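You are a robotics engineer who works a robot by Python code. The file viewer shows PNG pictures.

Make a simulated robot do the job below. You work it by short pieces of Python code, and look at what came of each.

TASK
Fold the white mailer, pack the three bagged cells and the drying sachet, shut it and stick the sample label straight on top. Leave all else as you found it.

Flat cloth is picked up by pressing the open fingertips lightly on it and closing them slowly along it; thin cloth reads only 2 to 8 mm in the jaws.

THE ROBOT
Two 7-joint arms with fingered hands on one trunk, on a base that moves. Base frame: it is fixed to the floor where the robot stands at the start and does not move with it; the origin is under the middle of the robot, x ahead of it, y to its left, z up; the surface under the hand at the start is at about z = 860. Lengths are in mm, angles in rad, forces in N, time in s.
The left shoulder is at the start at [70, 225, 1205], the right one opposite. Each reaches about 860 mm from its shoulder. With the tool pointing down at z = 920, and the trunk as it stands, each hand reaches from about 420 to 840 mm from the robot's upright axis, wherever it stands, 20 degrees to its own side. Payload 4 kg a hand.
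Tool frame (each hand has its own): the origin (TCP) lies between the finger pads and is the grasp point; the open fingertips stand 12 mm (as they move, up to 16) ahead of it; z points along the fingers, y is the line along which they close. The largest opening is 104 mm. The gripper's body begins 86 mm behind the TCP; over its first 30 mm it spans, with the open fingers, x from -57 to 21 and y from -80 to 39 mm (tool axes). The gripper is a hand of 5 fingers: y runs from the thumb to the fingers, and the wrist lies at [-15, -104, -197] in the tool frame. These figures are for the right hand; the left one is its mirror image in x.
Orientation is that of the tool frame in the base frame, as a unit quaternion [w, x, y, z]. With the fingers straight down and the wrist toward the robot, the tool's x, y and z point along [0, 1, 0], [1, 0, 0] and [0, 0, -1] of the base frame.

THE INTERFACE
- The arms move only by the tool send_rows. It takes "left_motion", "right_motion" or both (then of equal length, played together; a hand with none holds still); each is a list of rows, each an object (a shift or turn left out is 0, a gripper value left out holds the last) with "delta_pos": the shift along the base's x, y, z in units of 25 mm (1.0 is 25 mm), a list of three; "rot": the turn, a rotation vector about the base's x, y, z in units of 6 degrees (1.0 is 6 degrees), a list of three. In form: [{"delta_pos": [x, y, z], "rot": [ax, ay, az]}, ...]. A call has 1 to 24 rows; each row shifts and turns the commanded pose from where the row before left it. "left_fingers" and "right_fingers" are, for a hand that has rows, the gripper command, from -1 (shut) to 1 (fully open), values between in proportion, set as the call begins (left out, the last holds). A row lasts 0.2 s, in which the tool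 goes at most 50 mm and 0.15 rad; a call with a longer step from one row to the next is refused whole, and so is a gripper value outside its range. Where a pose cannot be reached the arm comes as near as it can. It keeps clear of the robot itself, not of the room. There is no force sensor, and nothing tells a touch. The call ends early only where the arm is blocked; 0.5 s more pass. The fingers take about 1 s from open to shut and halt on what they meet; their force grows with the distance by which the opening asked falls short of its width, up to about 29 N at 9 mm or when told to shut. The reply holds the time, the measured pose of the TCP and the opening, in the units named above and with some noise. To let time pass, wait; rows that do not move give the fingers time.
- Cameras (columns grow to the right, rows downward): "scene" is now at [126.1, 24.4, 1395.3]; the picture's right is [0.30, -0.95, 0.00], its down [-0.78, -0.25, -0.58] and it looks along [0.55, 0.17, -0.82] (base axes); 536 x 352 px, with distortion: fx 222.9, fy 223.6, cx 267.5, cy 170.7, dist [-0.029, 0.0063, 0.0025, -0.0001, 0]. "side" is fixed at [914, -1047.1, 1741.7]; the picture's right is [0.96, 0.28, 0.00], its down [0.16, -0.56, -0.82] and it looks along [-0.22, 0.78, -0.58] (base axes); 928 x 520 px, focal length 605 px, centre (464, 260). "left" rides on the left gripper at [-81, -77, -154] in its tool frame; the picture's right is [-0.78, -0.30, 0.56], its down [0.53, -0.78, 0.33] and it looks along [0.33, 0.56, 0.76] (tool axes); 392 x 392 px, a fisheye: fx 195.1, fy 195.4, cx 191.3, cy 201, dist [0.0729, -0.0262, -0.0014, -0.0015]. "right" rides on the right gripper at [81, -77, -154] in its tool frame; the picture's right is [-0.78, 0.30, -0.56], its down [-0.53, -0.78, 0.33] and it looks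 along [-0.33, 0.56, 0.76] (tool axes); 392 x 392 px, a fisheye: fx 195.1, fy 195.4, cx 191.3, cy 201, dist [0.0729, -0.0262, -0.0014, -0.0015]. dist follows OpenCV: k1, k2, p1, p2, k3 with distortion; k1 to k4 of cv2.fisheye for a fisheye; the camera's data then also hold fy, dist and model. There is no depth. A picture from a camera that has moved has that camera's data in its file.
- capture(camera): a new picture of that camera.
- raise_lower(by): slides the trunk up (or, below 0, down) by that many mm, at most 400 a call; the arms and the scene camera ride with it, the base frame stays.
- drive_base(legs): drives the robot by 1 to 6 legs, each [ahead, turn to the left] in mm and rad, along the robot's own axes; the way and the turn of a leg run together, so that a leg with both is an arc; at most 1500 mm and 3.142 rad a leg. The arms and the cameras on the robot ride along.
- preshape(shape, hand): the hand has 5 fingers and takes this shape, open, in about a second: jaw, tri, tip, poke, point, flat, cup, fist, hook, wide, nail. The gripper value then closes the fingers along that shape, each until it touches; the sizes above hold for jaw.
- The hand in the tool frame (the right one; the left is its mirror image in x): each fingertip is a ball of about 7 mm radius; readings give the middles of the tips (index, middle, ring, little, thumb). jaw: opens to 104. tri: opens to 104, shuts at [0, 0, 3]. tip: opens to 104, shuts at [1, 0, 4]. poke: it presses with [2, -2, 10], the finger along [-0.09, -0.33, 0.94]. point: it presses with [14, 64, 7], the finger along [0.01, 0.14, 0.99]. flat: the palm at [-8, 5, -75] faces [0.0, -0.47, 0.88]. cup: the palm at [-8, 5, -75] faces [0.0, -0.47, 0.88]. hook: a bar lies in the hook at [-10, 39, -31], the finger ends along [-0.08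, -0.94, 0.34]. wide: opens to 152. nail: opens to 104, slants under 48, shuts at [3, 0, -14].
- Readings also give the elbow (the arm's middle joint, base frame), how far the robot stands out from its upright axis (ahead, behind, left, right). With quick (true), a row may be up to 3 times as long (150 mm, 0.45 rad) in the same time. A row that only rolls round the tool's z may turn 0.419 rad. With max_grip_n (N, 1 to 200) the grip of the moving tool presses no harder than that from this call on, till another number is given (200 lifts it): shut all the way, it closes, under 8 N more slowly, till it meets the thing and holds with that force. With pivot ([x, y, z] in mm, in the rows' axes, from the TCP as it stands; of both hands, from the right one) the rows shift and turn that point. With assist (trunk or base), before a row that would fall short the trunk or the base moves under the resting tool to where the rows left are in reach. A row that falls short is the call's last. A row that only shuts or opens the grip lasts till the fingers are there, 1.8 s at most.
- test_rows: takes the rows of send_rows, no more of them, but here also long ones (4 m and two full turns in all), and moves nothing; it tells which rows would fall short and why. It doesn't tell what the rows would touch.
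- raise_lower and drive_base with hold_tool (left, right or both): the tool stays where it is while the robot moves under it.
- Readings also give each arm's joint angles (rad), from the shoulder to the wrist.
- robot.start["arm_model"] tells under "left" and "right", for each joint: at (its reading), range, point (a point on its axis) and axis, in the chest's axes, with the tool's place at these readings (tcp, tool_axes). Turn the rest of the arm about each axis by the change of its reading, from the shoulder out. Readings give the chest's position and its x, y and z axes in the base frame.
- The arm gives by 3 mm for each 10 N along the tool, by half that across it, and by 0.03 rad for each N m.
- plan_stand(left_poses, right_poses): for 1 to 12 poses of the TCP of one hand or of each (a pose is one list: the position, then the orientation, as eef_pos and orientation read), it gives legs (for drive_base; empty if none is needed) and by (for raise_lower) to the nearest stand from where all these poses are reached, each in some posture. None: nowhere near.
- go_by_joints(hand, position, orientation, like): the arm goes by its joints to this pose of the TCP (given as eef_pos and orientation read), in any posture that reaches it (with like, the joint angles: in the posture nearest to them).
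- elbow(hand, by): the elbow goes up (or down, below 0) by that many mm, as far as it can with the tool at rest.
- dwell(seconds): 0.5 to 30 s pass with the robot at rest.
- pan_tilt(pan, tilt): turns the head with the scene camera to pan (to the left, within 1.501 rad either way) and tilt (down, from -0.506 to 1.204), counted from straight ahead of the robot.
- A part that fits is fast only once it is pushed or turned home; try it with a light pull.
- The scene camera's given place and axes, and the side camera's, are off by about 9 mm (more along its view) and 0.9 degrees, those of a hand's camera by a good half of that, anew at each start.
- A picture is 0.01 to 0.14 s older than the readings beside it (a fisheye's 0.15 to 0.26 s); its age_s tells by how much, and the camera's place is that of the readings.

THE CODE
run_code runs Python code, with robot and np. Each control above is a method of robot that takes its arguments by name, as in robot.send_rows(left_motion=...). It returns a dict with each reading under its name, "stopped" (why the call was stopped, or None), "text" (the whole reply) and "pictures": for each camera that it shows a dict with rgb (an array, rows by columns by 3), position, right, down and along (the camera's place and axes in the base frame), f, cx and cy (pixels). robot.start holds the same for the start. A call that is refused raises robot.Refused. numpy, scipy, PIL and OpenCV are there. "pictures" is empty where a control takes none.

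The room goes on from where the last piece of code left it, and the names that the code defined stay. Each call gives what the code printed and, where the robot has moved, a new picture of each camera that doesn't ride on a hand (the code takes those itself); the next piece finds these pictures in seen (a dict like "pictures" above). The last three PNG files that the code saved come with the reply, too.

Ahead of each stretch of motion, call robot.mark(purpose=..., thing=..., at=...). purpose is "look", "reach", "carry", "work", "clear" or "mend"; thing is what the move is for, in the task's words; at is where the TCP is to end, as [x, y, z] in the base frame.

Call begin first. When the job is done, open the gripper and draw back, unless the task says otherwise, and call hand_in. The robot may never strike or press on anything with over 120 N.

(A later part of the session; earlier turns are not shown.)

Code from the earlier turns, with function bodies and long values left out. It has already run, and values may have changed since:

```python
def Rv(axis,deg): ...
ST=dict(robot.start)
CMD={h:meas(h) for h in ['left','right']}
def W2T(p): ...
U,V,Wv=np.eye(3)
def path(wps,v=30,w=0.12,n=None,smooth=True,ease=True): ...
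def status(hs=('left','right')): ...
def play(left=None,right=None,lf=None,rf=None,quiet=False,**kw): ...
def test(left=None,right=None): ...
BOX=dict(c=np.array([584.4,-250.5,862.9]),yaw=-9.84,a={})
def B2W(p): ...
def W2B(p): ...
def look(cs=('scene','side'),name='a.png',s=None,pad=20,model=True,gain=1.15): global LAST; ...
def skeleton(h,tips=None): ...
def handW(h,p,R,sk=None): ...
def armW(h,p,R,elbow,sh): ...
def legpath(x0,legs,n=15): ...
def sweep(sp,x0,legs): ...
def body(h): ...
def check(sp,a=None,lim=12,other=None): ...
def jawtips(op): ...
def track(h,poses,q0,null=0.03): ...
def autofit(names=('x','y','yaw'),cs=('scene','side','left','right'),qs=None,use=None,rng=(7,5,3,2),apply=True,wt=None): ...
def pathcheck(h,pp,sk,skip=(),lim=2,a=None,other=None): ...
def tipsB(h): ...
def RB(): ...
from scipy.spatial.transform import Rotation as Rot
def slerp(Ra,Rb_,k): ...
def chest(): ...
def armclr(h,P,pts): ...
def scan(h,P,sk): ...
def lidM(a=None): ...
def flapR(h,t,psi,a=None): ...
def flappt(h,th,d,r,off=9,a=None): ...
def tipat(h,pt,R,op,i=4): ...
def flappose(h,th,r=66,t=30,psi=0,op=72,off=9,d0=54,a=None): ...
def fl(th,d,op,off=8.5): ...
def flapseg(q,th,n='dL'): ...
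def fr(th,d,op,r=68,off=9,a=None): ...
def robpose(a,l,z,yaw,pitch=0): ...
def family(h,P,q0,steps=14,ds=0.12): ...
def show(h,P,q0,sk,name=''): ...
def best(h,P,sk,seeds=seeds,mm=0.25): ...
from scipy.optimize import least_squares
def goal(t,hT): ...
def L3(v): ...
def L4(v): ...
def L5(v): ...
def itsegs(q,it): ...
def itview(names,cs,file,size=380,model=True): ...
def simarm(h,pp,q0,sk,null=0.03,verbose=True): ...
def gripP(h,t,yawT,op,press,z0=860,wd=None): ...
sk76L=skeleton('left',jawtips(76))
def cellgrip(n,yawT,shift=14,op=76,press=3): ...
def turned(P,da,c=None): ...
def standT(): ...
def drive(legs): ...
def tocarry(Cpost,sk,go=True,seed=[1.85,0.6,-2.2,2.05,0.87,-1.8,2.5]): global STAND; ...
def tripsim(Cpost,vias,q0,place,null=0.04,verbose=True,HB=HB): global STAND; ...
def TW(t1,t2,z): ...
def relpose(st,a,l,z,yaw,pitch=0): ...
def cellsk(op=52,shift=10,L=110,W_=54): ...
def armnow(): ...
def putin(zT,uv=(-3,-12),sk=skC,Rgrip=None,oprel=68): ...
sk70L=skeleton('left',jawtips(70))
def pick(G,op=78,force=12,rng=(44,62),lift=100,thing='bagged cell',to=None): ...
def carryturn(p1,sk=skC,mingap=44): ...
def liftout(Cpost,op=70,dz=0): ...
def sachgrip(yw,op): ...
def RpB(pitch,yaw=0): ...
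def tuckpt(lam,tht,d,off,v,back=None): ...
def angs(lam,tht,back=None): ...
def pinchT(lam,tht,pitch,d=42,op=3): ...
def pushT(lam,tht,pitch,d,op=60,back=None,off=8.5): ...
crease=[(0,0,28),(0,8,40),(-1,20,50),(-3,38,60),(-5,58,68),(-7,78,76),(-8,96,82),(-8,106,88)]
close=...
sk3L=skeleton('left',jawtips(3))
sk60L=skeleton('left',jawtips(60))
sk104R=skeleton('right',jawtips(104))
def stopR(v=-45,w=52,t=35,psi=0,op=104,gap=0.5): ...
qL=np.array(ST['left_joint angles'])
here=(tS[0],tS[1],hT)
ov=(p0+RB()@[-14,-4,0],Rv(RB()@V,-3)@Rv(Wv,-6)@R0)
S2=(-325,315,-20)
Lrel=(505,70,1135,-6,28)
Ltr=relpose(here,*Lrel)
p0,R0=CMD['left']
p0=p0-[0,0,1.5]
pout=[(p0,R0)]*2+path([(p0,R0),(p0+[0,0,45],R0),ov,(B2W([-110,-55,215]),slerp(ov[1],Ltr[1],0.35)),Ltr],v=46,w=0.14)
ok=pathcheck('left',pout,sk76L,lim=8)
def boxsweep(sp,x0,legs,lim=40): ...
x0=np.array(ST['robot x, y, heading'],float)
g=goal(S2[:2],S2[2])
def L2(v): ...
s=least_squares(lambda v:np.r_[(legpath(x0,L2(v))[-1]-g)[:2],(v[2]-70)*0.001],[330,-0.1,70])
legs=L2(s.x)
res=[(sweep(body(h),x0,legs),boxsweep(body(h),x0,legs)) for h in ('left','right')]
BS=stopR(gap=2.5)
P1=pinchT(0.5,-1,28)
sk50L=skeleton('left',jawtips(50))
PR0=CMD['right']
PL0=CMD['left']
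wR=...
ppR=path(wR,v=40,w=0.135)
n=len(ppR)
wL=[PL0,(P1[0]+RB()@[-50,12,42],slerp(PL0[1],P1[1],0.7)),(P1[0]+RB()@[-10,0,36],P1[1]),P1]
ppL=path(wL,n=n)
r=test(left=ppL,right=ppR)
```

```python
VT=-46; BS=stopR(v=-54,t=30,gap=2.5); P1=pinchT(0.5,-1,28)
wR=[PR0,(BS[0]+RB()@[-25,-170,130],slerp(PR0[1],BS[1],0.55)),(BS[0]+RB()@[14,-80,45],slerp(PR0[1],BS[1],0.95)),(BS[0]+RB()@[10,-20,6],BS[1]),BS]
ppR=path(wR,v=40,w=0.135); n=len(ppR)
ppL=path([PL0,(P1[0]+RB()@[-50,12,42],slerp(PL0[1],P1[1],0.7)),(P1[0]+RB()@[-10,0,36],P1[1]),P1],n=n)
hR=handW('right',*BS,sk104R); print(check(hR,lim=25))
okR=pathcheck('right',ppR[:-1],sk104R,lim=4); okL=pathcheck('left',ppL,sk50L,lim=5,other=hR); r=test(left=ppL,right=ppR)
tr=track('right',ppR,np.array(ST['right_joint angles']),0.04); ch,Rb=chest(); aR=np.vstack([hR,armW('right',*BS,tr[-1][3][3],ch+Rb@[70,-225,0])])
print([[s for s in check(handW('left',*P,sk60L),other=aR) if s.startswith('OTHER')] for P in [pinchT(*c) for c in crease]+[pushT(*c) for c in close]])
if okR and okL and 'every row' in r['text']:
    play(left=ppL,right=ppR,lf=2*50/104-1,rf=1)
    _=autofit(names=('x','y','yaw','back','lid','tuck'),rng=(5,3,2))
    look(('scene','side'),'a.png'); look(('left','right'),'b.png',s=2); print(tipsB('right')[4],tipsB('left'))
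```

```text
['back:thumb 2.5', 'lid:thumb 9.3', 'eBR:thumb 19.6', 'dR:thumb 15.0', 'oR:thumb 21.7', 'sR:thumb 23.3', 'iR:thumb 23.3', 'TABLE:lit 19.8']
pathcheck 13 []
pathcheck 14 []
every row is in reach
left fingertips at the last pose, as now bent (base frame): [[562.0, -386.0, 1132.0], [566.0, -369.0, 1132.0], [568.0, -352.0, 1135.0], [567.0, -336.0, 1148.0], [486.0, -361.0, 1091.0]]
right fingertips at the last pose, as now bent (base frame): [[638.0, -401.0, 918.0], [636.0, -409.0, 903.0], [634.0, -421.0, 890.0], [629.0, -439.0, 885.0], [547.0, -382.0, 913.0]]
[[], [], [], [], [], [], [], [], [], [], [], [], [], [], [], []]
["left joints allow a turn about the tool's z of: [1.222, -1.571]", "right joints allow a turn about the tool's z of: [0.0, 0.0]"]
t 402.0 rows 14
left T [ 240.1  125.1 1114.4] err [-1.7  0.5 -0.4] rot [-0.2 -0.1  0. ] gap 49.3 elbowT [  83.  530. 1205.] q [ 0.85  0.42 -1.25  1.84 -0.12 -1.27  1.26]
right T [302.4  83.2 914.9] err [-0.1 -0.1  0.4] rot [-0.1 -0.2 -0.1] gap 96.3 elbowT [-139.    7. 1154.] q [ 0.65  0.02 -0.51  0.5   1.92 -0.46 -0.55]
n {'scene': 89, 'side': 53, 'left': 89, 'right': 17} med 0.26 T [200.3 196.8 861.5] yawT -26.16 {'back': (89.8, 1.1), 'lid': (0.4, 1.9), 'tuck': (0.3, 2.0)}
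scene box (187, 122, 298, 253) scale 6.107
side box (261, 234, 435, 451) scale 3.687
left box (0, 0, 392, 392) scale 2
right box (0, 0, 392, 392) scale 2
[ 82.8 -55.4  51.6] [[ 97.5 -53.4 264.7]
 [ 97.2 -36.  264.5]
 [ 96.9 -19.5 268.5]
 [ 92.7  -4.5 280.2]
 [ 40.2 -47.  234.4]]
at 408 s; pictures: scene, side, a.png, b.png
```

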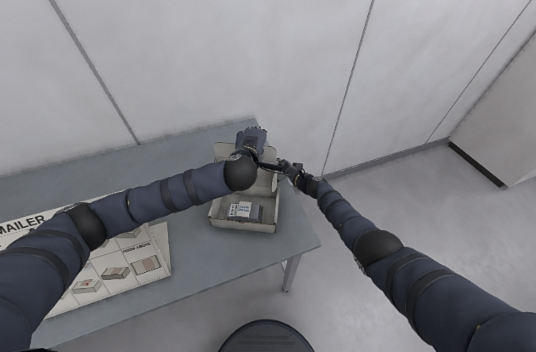

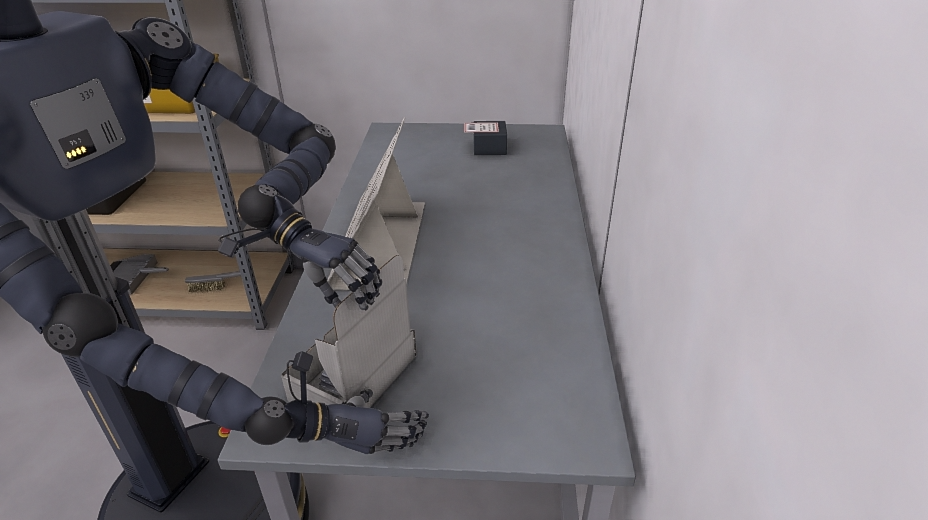

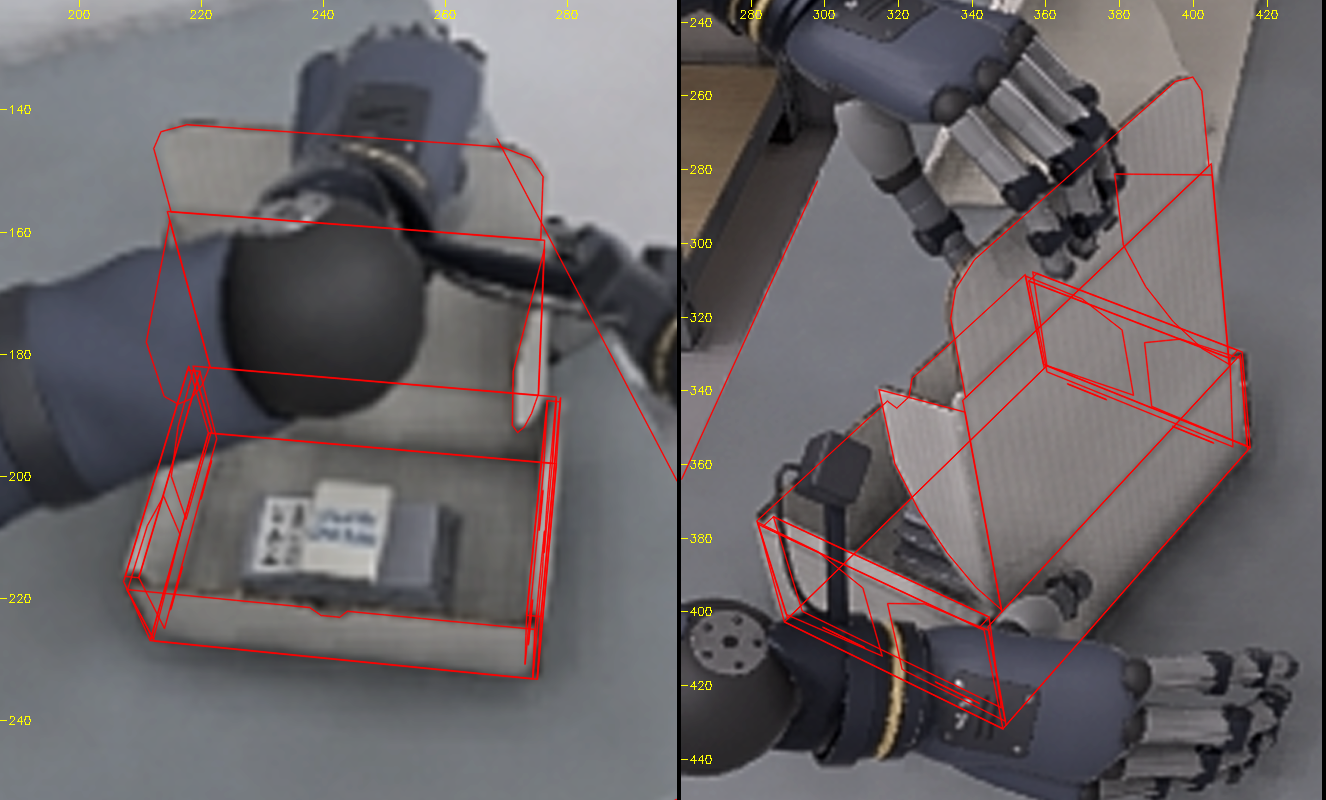

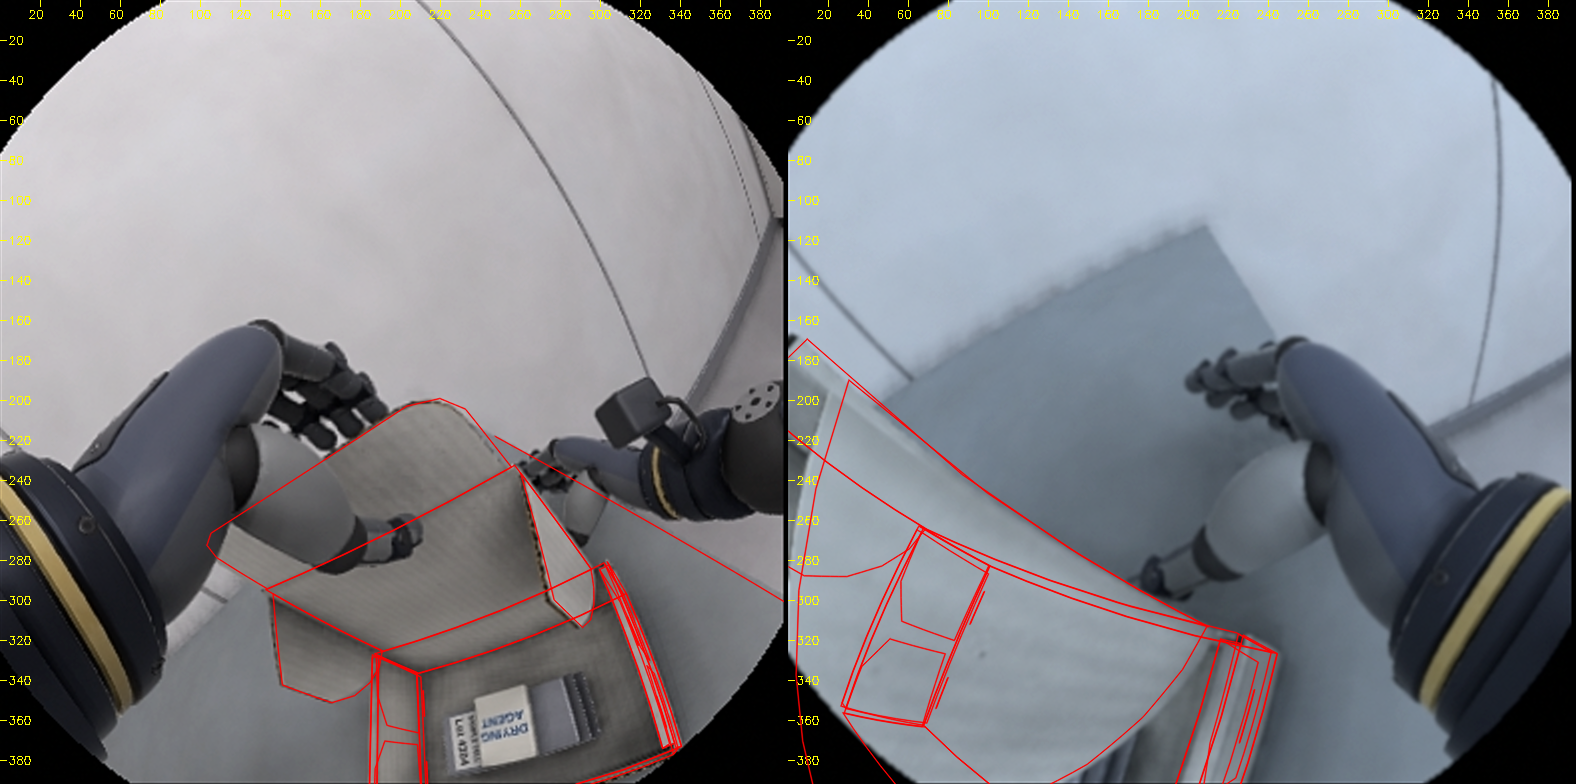

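```python
import inspect
look(('scene','side'),'a.png',pad=40)
look(('left','right'),'b.png',s=2.2,model=False)
status()
print(tipsB('left')); print(tipsB('right'))
```

```text
scene box (167, 102, 318, 273) scale 4.678
side box (241, 214, 455, 471) scale 3.113
left box (0, 0, 392, 392) scale 2.2
right box (0, 0, 392, 392) scale 2.2
left T [ 240.1  125.1 1114.4] err [-1.7  0.5 -0.4] rot [-0.2 -0.1  0. ] gap 49.3 elbowT [  83.  530. 1205.] q [ 0.85  0.42 -1.25  1.84 -0.12 -1.27  1.26]
right T [302.4  83.2 914.9] err [-0.1 -0.1  0.4] rot [-0.1 -0.2 -0.1] gap 96.3 elbowT [-139.    7. 1154.] q [ 0.65  0.02 -0.51  0.5   1.92 -0.46 -0.55]
[[ 97.5 -53.4 264.7]
 [ 97.2 -36.  264.5]
 [ 96.9 -19.5 268.5]
 [ 92.7  -4.5 280.2]
 [ 40.2 -47.  234.4]]
[[200.1 -52.   56.8]
 [200.9 -59.6  42.6]
 [200.9 -71.1  29.6]
 [196.6 -94.1  25.6]
 [ 82.8 -55.4  51.6]]
at 413 s; pictures: a.png, b.png
```

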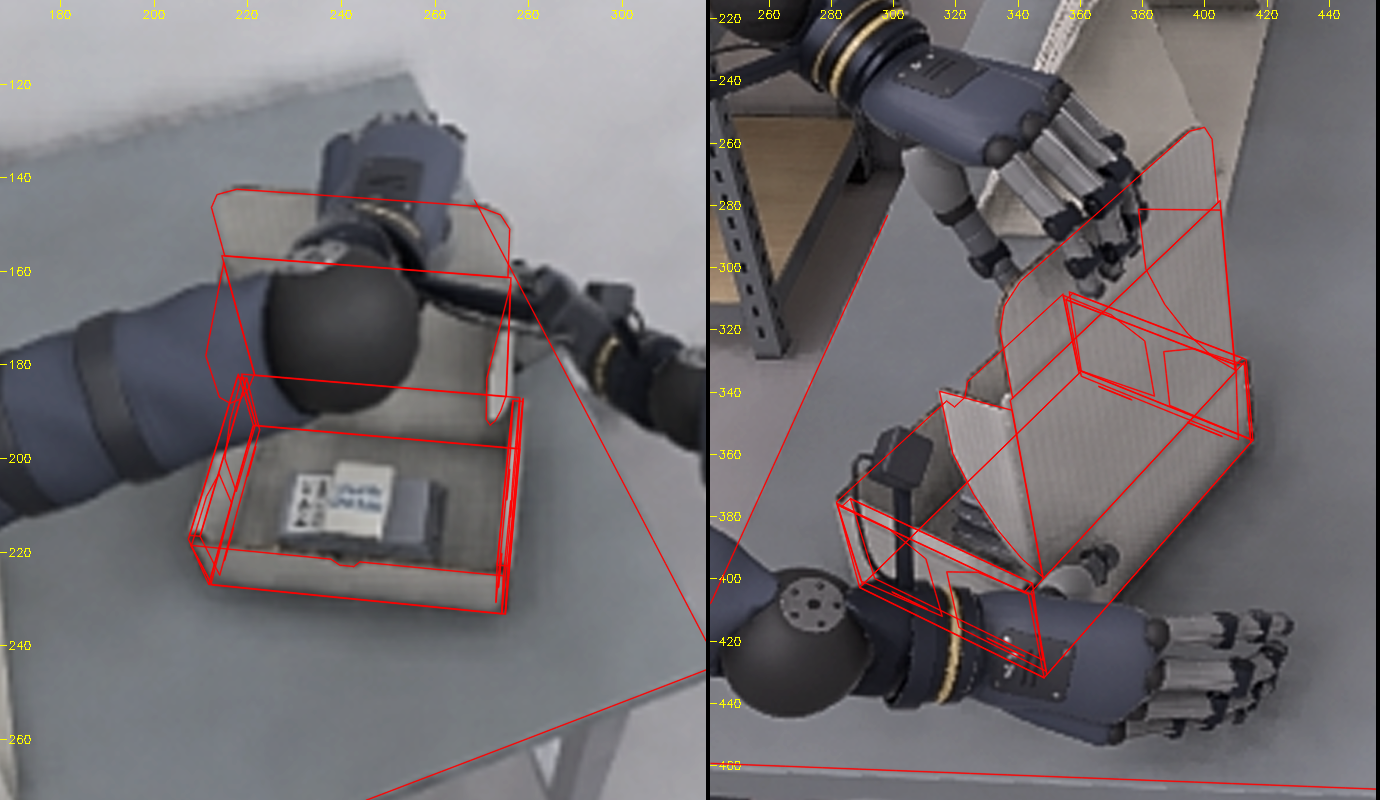

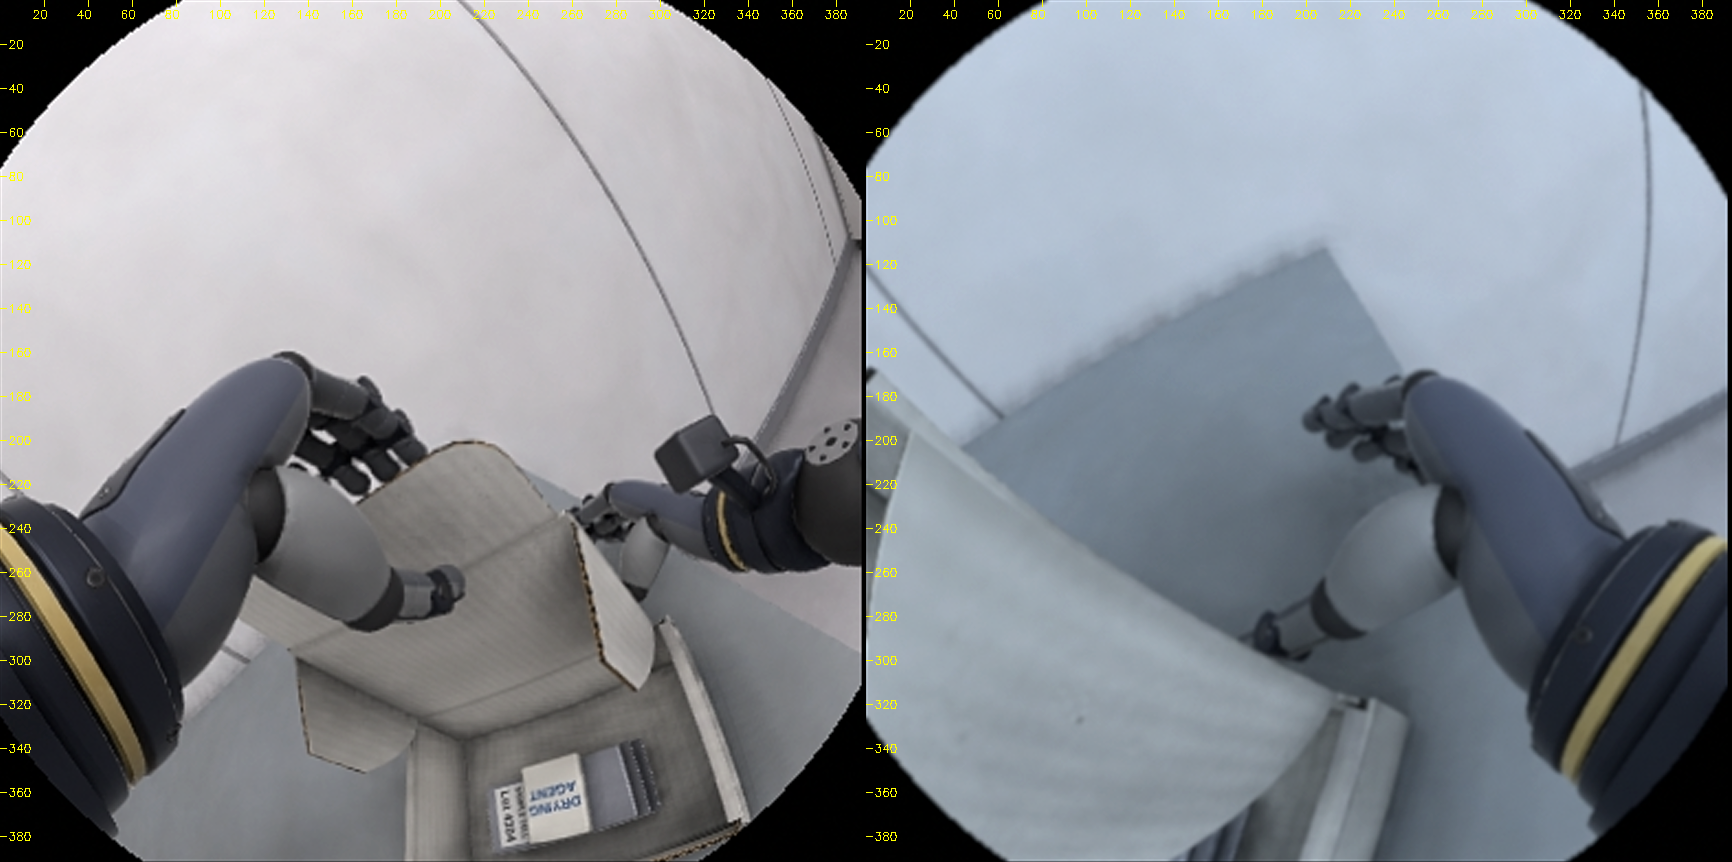

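```python
Pend=pinchT(*crease[-1])
robot.mark(purpose='work',thing='tuck flap of the white mailer',at=Pend[0].round().tolist())
play(left=[CMD['left']],lf=-1,max_grip_n=200)
print(tipsB('left'))
pp=path([CMD['left']]+[pinchT(*c) for c in crease[1:4]],v=12,w=0.09)
print(len(pp)); pathcheck('left',pp,sk3L,skip=('tuck',))
print([W2B(p).round() for p,R in pp])
look(('left','side'),'a.png',pad=40,model=True)
```

```text
["left joints allow a turn about the tool's z of: [1.222, -1.571]"]
t 416.4 rows 1
left T [ 240.3  124.8 1114.5] err [-1.4  0.3 -0.3] rot [ 0.2  0.2 -0.2] gap 0.0 elbowT [  87.  526. 1210.] q [ 0.87  0.43 -1.26  1.84 -0.1  -1.27  1.26]
[[ 72.2 -53.1 251.2]
 [ 70.9 -36.3 252.4]
 [ 67.1 -19.8 252.7]
 [ 65.6  -3.3 263.5]
 [ 59.4 -46.9 246.8]]
8
pathcheck 8 []
[array([ 68., -46., 253.]), array([ 66., -46., 253.]), array([ 63., -46., 253.]), array([ 61., -46., 252.]), array([ 58., -46., 251.]), array([ 55., -46., 249.]), array([ 52., -46., 246.]), array([ 51., -46., 244.])]
left box (0, 0, 392, 392) scale 2.041
side box (241, 214, 455, 471) scale 3.113
at 417 s; pictures: scene, side, a.png
```

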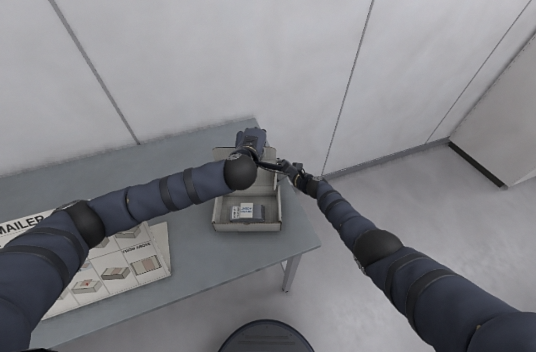

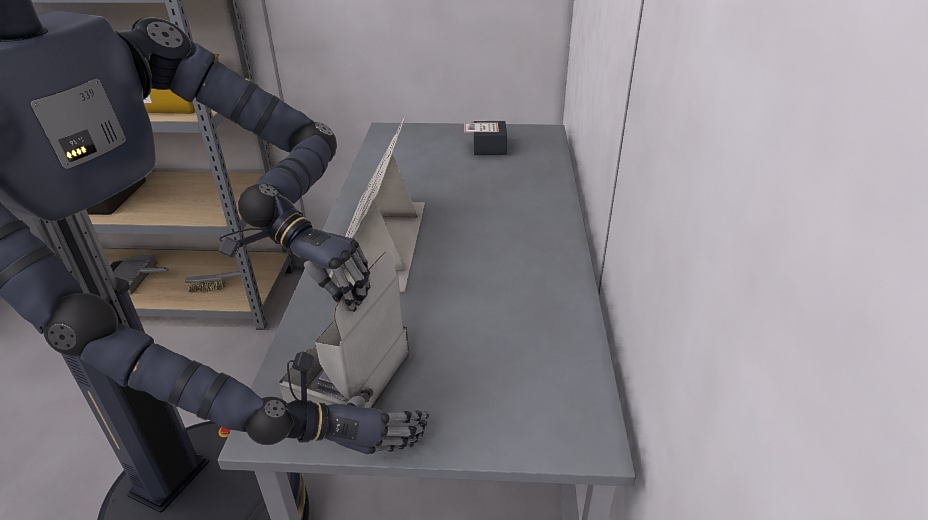

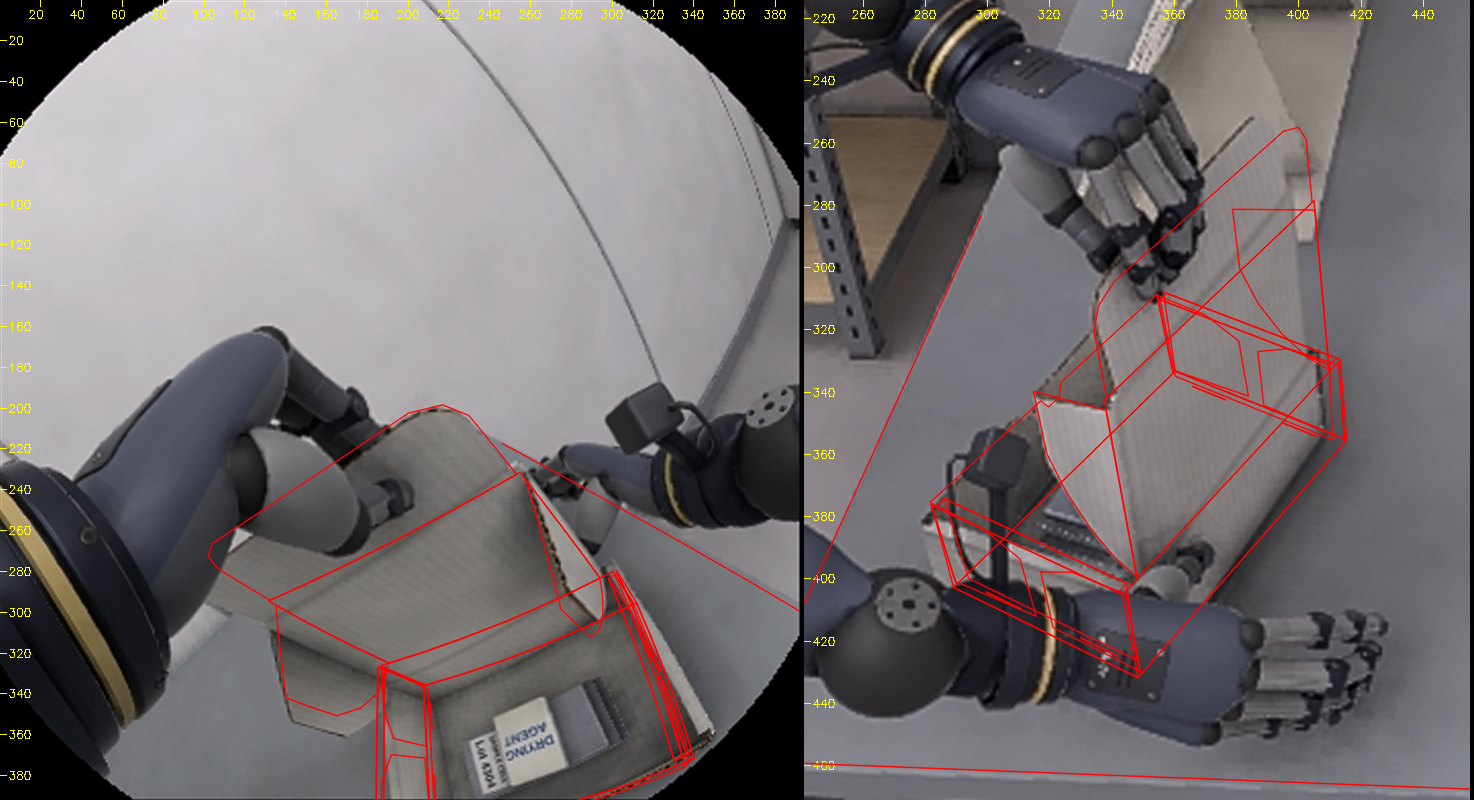

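```python
import copy
BOX0=copy.deepcopy(BOX)
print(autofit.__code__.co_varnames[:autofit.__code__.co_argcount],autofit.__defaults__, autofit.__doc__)
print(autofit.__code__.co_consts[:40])
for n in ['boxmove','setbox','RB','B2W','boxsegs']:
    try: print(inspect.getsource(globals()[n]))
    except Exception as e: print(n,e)
look(('scene','right'),'a.png',pad=40,model=True)
```

```text
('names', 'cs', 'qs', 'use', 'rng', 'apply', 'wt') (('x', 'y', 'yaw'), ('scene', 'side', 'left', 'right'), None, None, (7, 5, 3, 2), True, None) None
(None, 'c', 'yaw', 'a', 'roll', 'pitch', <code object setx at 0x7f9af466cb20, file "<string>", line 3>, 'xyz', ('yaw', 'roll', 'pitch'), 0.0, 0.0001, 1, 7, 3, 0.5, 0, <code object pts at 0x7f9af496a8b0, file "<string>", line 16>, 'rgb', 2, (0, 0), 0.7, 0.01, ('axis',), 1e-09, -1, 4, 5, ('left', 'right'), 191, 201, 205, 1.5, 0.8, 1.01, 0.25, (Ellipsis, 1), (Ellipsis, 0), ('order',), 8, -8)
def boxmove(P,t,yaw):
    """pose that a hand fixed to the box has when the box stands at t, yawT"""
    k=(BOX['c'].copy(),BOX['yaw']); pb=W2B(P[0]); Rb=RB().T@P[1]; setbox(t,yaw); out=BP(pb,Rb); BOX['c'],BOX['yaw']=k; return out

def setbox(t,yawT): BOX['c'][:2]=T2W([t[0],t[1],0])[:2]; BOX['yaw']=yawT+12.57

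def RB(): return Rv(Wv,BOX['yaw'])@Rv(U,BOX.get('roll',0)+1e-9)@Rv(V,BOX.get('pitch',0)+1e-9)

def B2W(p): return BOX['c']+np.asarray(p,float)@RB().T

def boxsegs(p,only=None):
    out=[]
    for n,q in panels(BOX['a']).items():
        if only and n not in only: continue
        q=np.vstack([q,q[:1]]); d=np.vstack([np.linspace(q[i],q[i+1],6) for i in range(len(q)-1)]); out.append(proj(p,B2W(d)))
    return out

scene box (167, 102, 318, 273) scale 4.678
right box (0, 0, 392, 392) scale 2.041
at 417 s; pictures: a.png
```

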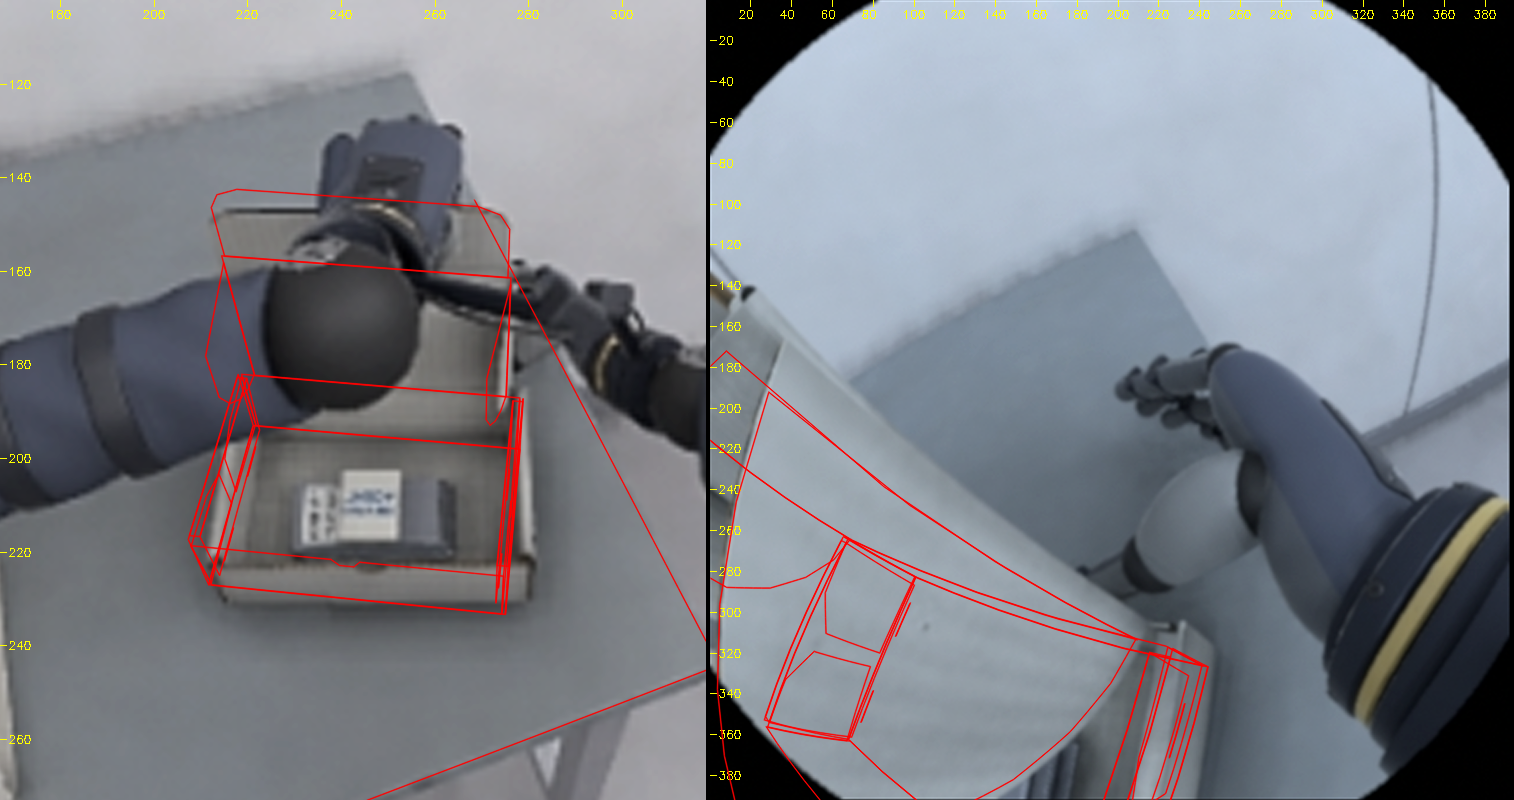

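```python
BOX['c'][:2]=B2W([-3,-9,0])[:2]; BOX['yaw']=BOX0['yaw']+6.5; BOX['a']['tuck']=6; BOX['a']['lid']=3; BOX['a']['back']=88
_=autofit(('x','y','yaw','lid','tuck'),('scene','side','left','right'))
_=autofit(('x','y','yaw','lid','tuck','pitch','roll'),('scene','side','left','right'),rng=(4,3,2))
print(W2T(BOX['c']),BOX['yaw']-12.57,BOX['a']['lid'],BOX['a']['tuck'],BOX['pitch'],BOX['roll'])
look(('scene','side'),'a.png',pad=30); look(('left','right'),'b.png')
print(tipsB('left')); print(tipsB('right'))
```

```text
n {'scene': 86, 'side': 49, 'left': 89, 'right': 18} med 0.23 T [192.1 190.  861.5] yawT -18.8 {'lid': (3.5, 0.4), 'tuck': (4.4, 1.4)}
n {'scene': 87, 'side': 49, 'left': 91, 'right': 18} med 0.21 T [192.4 189.6 861.5] yawT -18.81 {'lid': (3.3, 0.5), 'tuck': (4.5, 1.3), 'pitch': (-0.3, 0.3), 'roll': (-0.2, 0.1)}
[192.364 189.62  861.5  ] -18.806918279859474 3.329108034387908 4.512863566852471 -0.2953610894274751 -0.18732483748510045
scene box (180, 116, 311, 262) scale 5.479
side box (248, 221, 437, 463) scale 3.306
left box (0, 0, 392, 392) scale 2.041
right box (0, 0, 392, 392) scale 2.041
[[ 71.3 -53.4 250.7]
 [ 72.2 -36.6 251.9]
 [ 70.5 -19.8 252.3]
 [ 71.2  -3.3 263.1]
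 [ 59.4 -45.6 246.4]]
[[ 198.7  -66.7   55.1]
 [ 198.4  -74.3   40.9]
 [ 196.8  -85.6   27.8]
 [ 189.6 -107.9   23.8]
 [  81.2  -54.1   52.2]]
at 417 s; pictures: a.png, b.png
```

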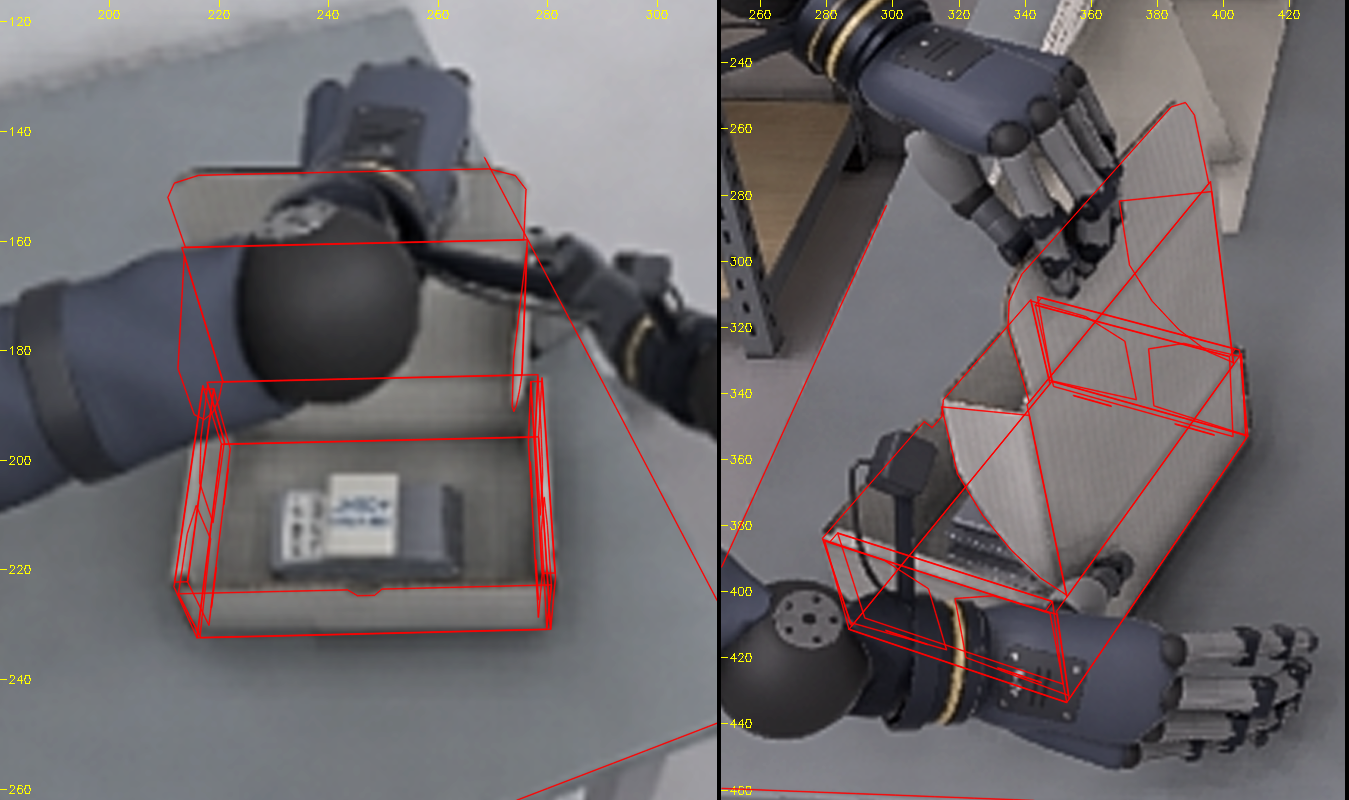

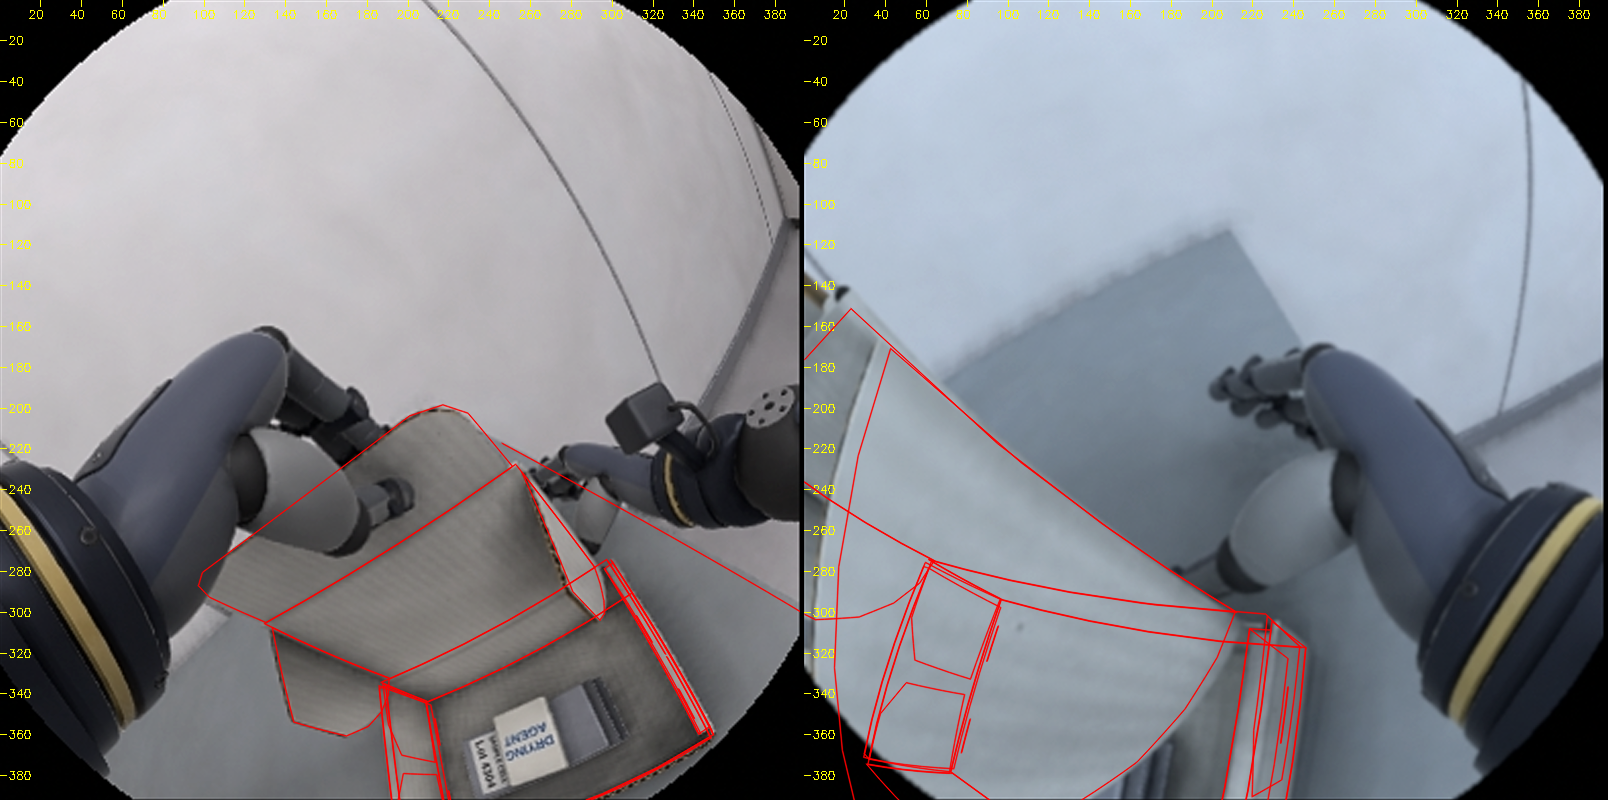

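```python
BOX['pitch']=0; BOX['roll']=0
p,R=CMD['left']; print(W2B(p), np.degrees(Rot.from_matrix(RpB(28).T@R).as_rotvec()))
def RpB2(pitch,dy,yaw=0): return RpB(pitch,yaw)@Rv(np.array([0,0,1.]),dy+1e-9)
def pinchT2(lam,tht,pitch,dy,yaw=0,d=42,op=3):
    R=RpB2(pitch,dy,yaw); t=jawtips(op); return tuckpt(lam,tht,d,0,VT)-R@np.array([0,0,t[4][2]+0.5]),R
print(W2B(pinchT2(1.3,4.5,28,0,-7.4)[0]))
cr2=[(0,10,40,2,-5.5),(-1,22,50,3,-4),(-3,39,60,3,-3),(-5,58,68,3,-2),(-7,78,76,2,-1),(-8,96,82,1,-1),(-8,106,88,0,-1)]
pp=path([CMD['left']]+[pinchT2(*c) for c in cr2],v=12,w=0.09)
print(len(pp)); pathcheck('left',pp,sk3L,skip=('tuck',))
print(test(left=pp))
for h in ['left']:
    print([(j['range']) for j in robot.start['arm_model'][h]['joints']] if 'joints' in robot.start['arm_model'][h] else robot.start['arm_model'][h])
```

```text
[ 67.716 -45.725 253.336] [-0.    -3.626  6.819]
[ 64.356 -45.766 253.117]
13
pathcheck 13 []
every row is in reach
left fingertips at the last pose, as now bent (base frame): [[506.0, -374.0, 1065.0], [507.0, -357.0, 1064.0], [507.0, -341.0, 1062.0], [498.0, -324.0, 1064.0], [505.0, -369.0, 1052.0]]
{'stopped': None, 'text': 'every row is in reach\nleft fingertips at the last pose, as now bent (base frame): [[506.0, -374.0, 1065.0], [507.0, -357.0, 1064.0], [507.0, -341.0, 1062.0], [498.0, -324.0, 1064.0], [505.0, -369.0, 1052.0]]', 'every row is in reach': '', 'left fingertips at the last pose, as now bent (base frame)': [[506.0, -374.0, 1065.0], [507.0, -357.0, 1064.0], [507.0, -341.0, 1062.0], [498.0, -324.0, 1064.0], [505.0, -369.0, 1052.0]], 'pictures': {}}
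{'at': [0.06842, 1.35368, 0.63897, 2.1307, 1.44321, -1.7092, 0.42586], 'range': [[-1.15192, 2.96706], [-0.40143, 2.56563], [-2.56563, 2.56563], [0.03491, 2.51327], [-2.86234, 2.86234], [-2.00713, 2.00713], [-3.00197, 3.00197]], 'point': [[69.8, 154.8, 0.1], [69.8, 224.8, 0.1], [71.3, 321.4, -21.1], [89.9, 549.6, -58.0], [161.4, 526.9, 9.9], [295.7, 440.5, 147.5], [328.8, 440.4, 103.6]], 'axis': [[0.0, -1.0, -0.0002], [0.9976, 0.0, 0.0686], [-0.0148, -0.9766, 0.2148], [0.6488, -0.1728, -0.7411], [-0.6369, 0.4098, -0.653], [-0.3307, -0.9103, -0.2488], [-0.602, 0.0005, 0.7985]], 'slides': [False, False, False, False, False, False, False], 'tcp': [400.1, 425.4, -49.7], 'tool_axes': [[0.0009, 1.0, 0.0001], [1.0, -0.0009, 0.0002], [0.0002, 0.0001, -1.0]]}
at 417 s; pictures: scene, side
```

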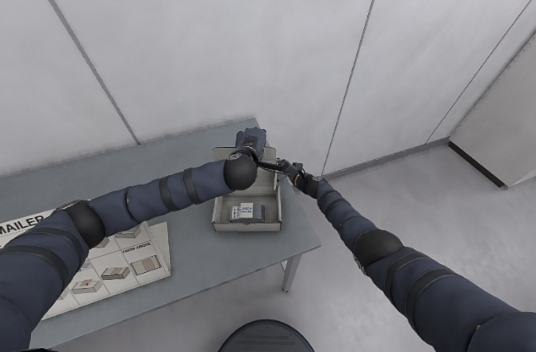

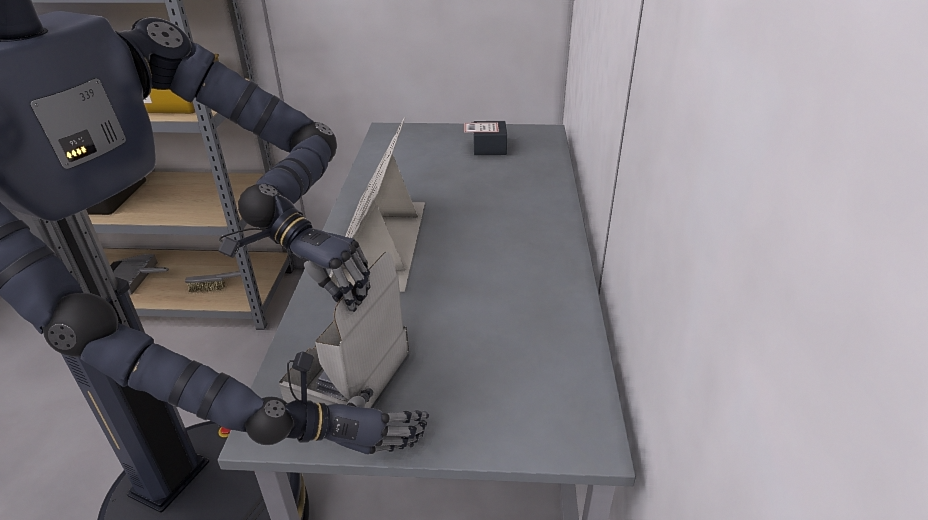

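```python
pp=path([CMD['left']]+[pinchT2(*c) for c in cr2[:4]],v=12,w=0.09)
play(left=pp)
BOX['a'].update(angs(-5,58,88))
_=autofit(('x','y','yaw','lid','tuck','pitch','roll'),('scene','side','left','right'))
look(('side','left'),'a.png',pad=30)
print(tipsB('left'))
```

```text
["left joints allow a turn about the tool's z of: [4.014, -1.571]"]
t 418.8 rows 9
left T [ 220.8  130.8 1099.2] err [-2.5  0.2  3.5] rot [ 0.  -0.2 -0.4] gap 0.0 elbowT [  33.  526. 1156.] q [ 0.64  0.37 -1.47  1.61 -1.22 -1.32  1.81]
n {'scene': 91, 'side': 55, 'left': 72, 'right': 23} med 0.17 T [189.3 187.8 861.5] yawT -18.71 {'lid': (-0.4, 0.5), 'tuck': (52.0, 1.0), 'pitch': (-0.2, 0.3), 'roll': (-0.6, 0.1)}
side box (246, 228, 435, 463) scale 3.404
left box (0, 0, 392, 392) scale 2.041
[[ 52.7 -54.  237.7]
 [ 52.3 -36.2 239.3]
 [ 51.  -19.6 239.9]
 [ 43.3  -3.7 247.3]
 [ 46.5 -45.8 227. ]]
at 424 s; pictures: scene, side, a.png
```

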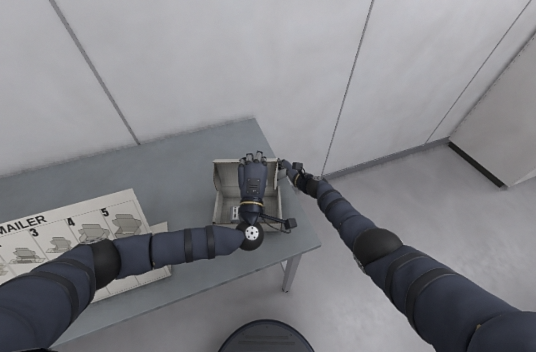

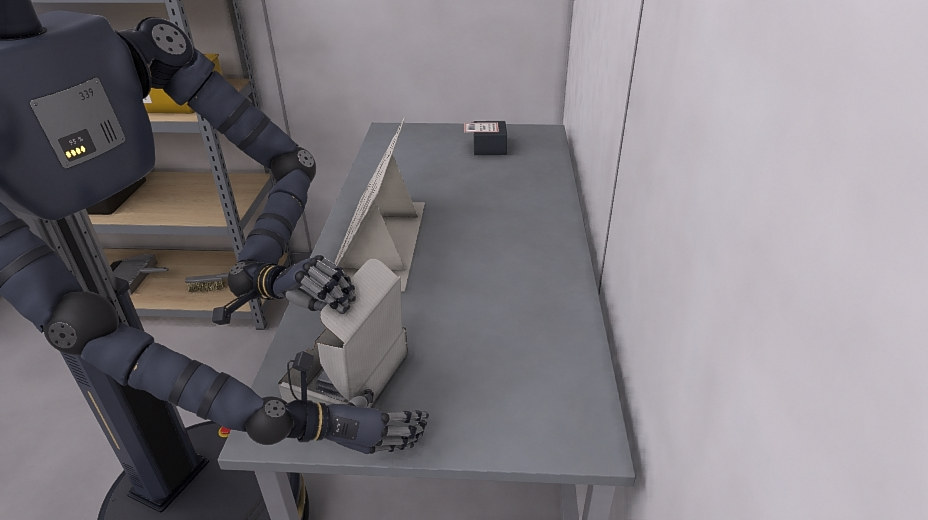

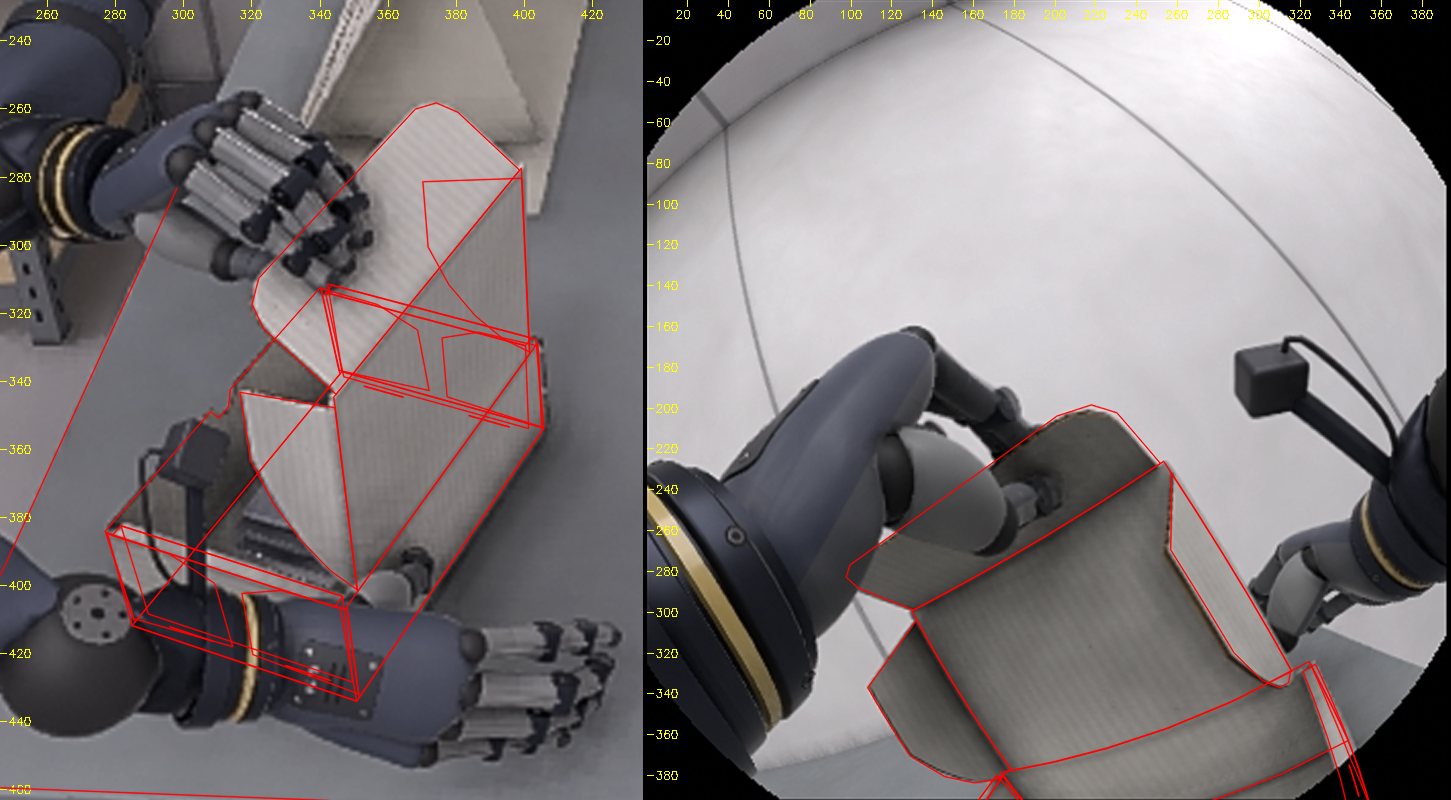

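```python
BOX['pitch']=0; BOX['roll']=0
cr3=[(-5,76,78,2,-1),(-7,94,86,1,-1),(-8,106,94,0,-1)]
pp=path([CMD['left']]+[pinchT2(*c,d=40) for c in cr3],v=12,w=0.09)
print(len(pp)); pathcheck('left',pp,sk3L,skip=('tuck',),a={**BOX['a'],**angs(-7,100,88)})
r=test(left=pp)
print([W2B(p).round() for p,R in pp])
```

```text
7
pathcheck 7 []
every row is in reach
left fingertips at the last pose, as now bent (base frame): [[505.0, -378.0, 1065.0], [506.0, -359.0, 1064.0], [506.0, -343.0, 1064.0], [496.0, -326.0, 1065.0], [505.0, -372.0, 1053.0]]
[array([ 48., -44., 232.]), array([ 45., -45., 226.]), array([ 44., -46., 220.]), array([ 45., -46., 213.]), array([ 47., -46., 207.]), array([ 48., -46., 203.]), array([ 49., -46., 201.])]
at 426 s; pictures: scene, side
```

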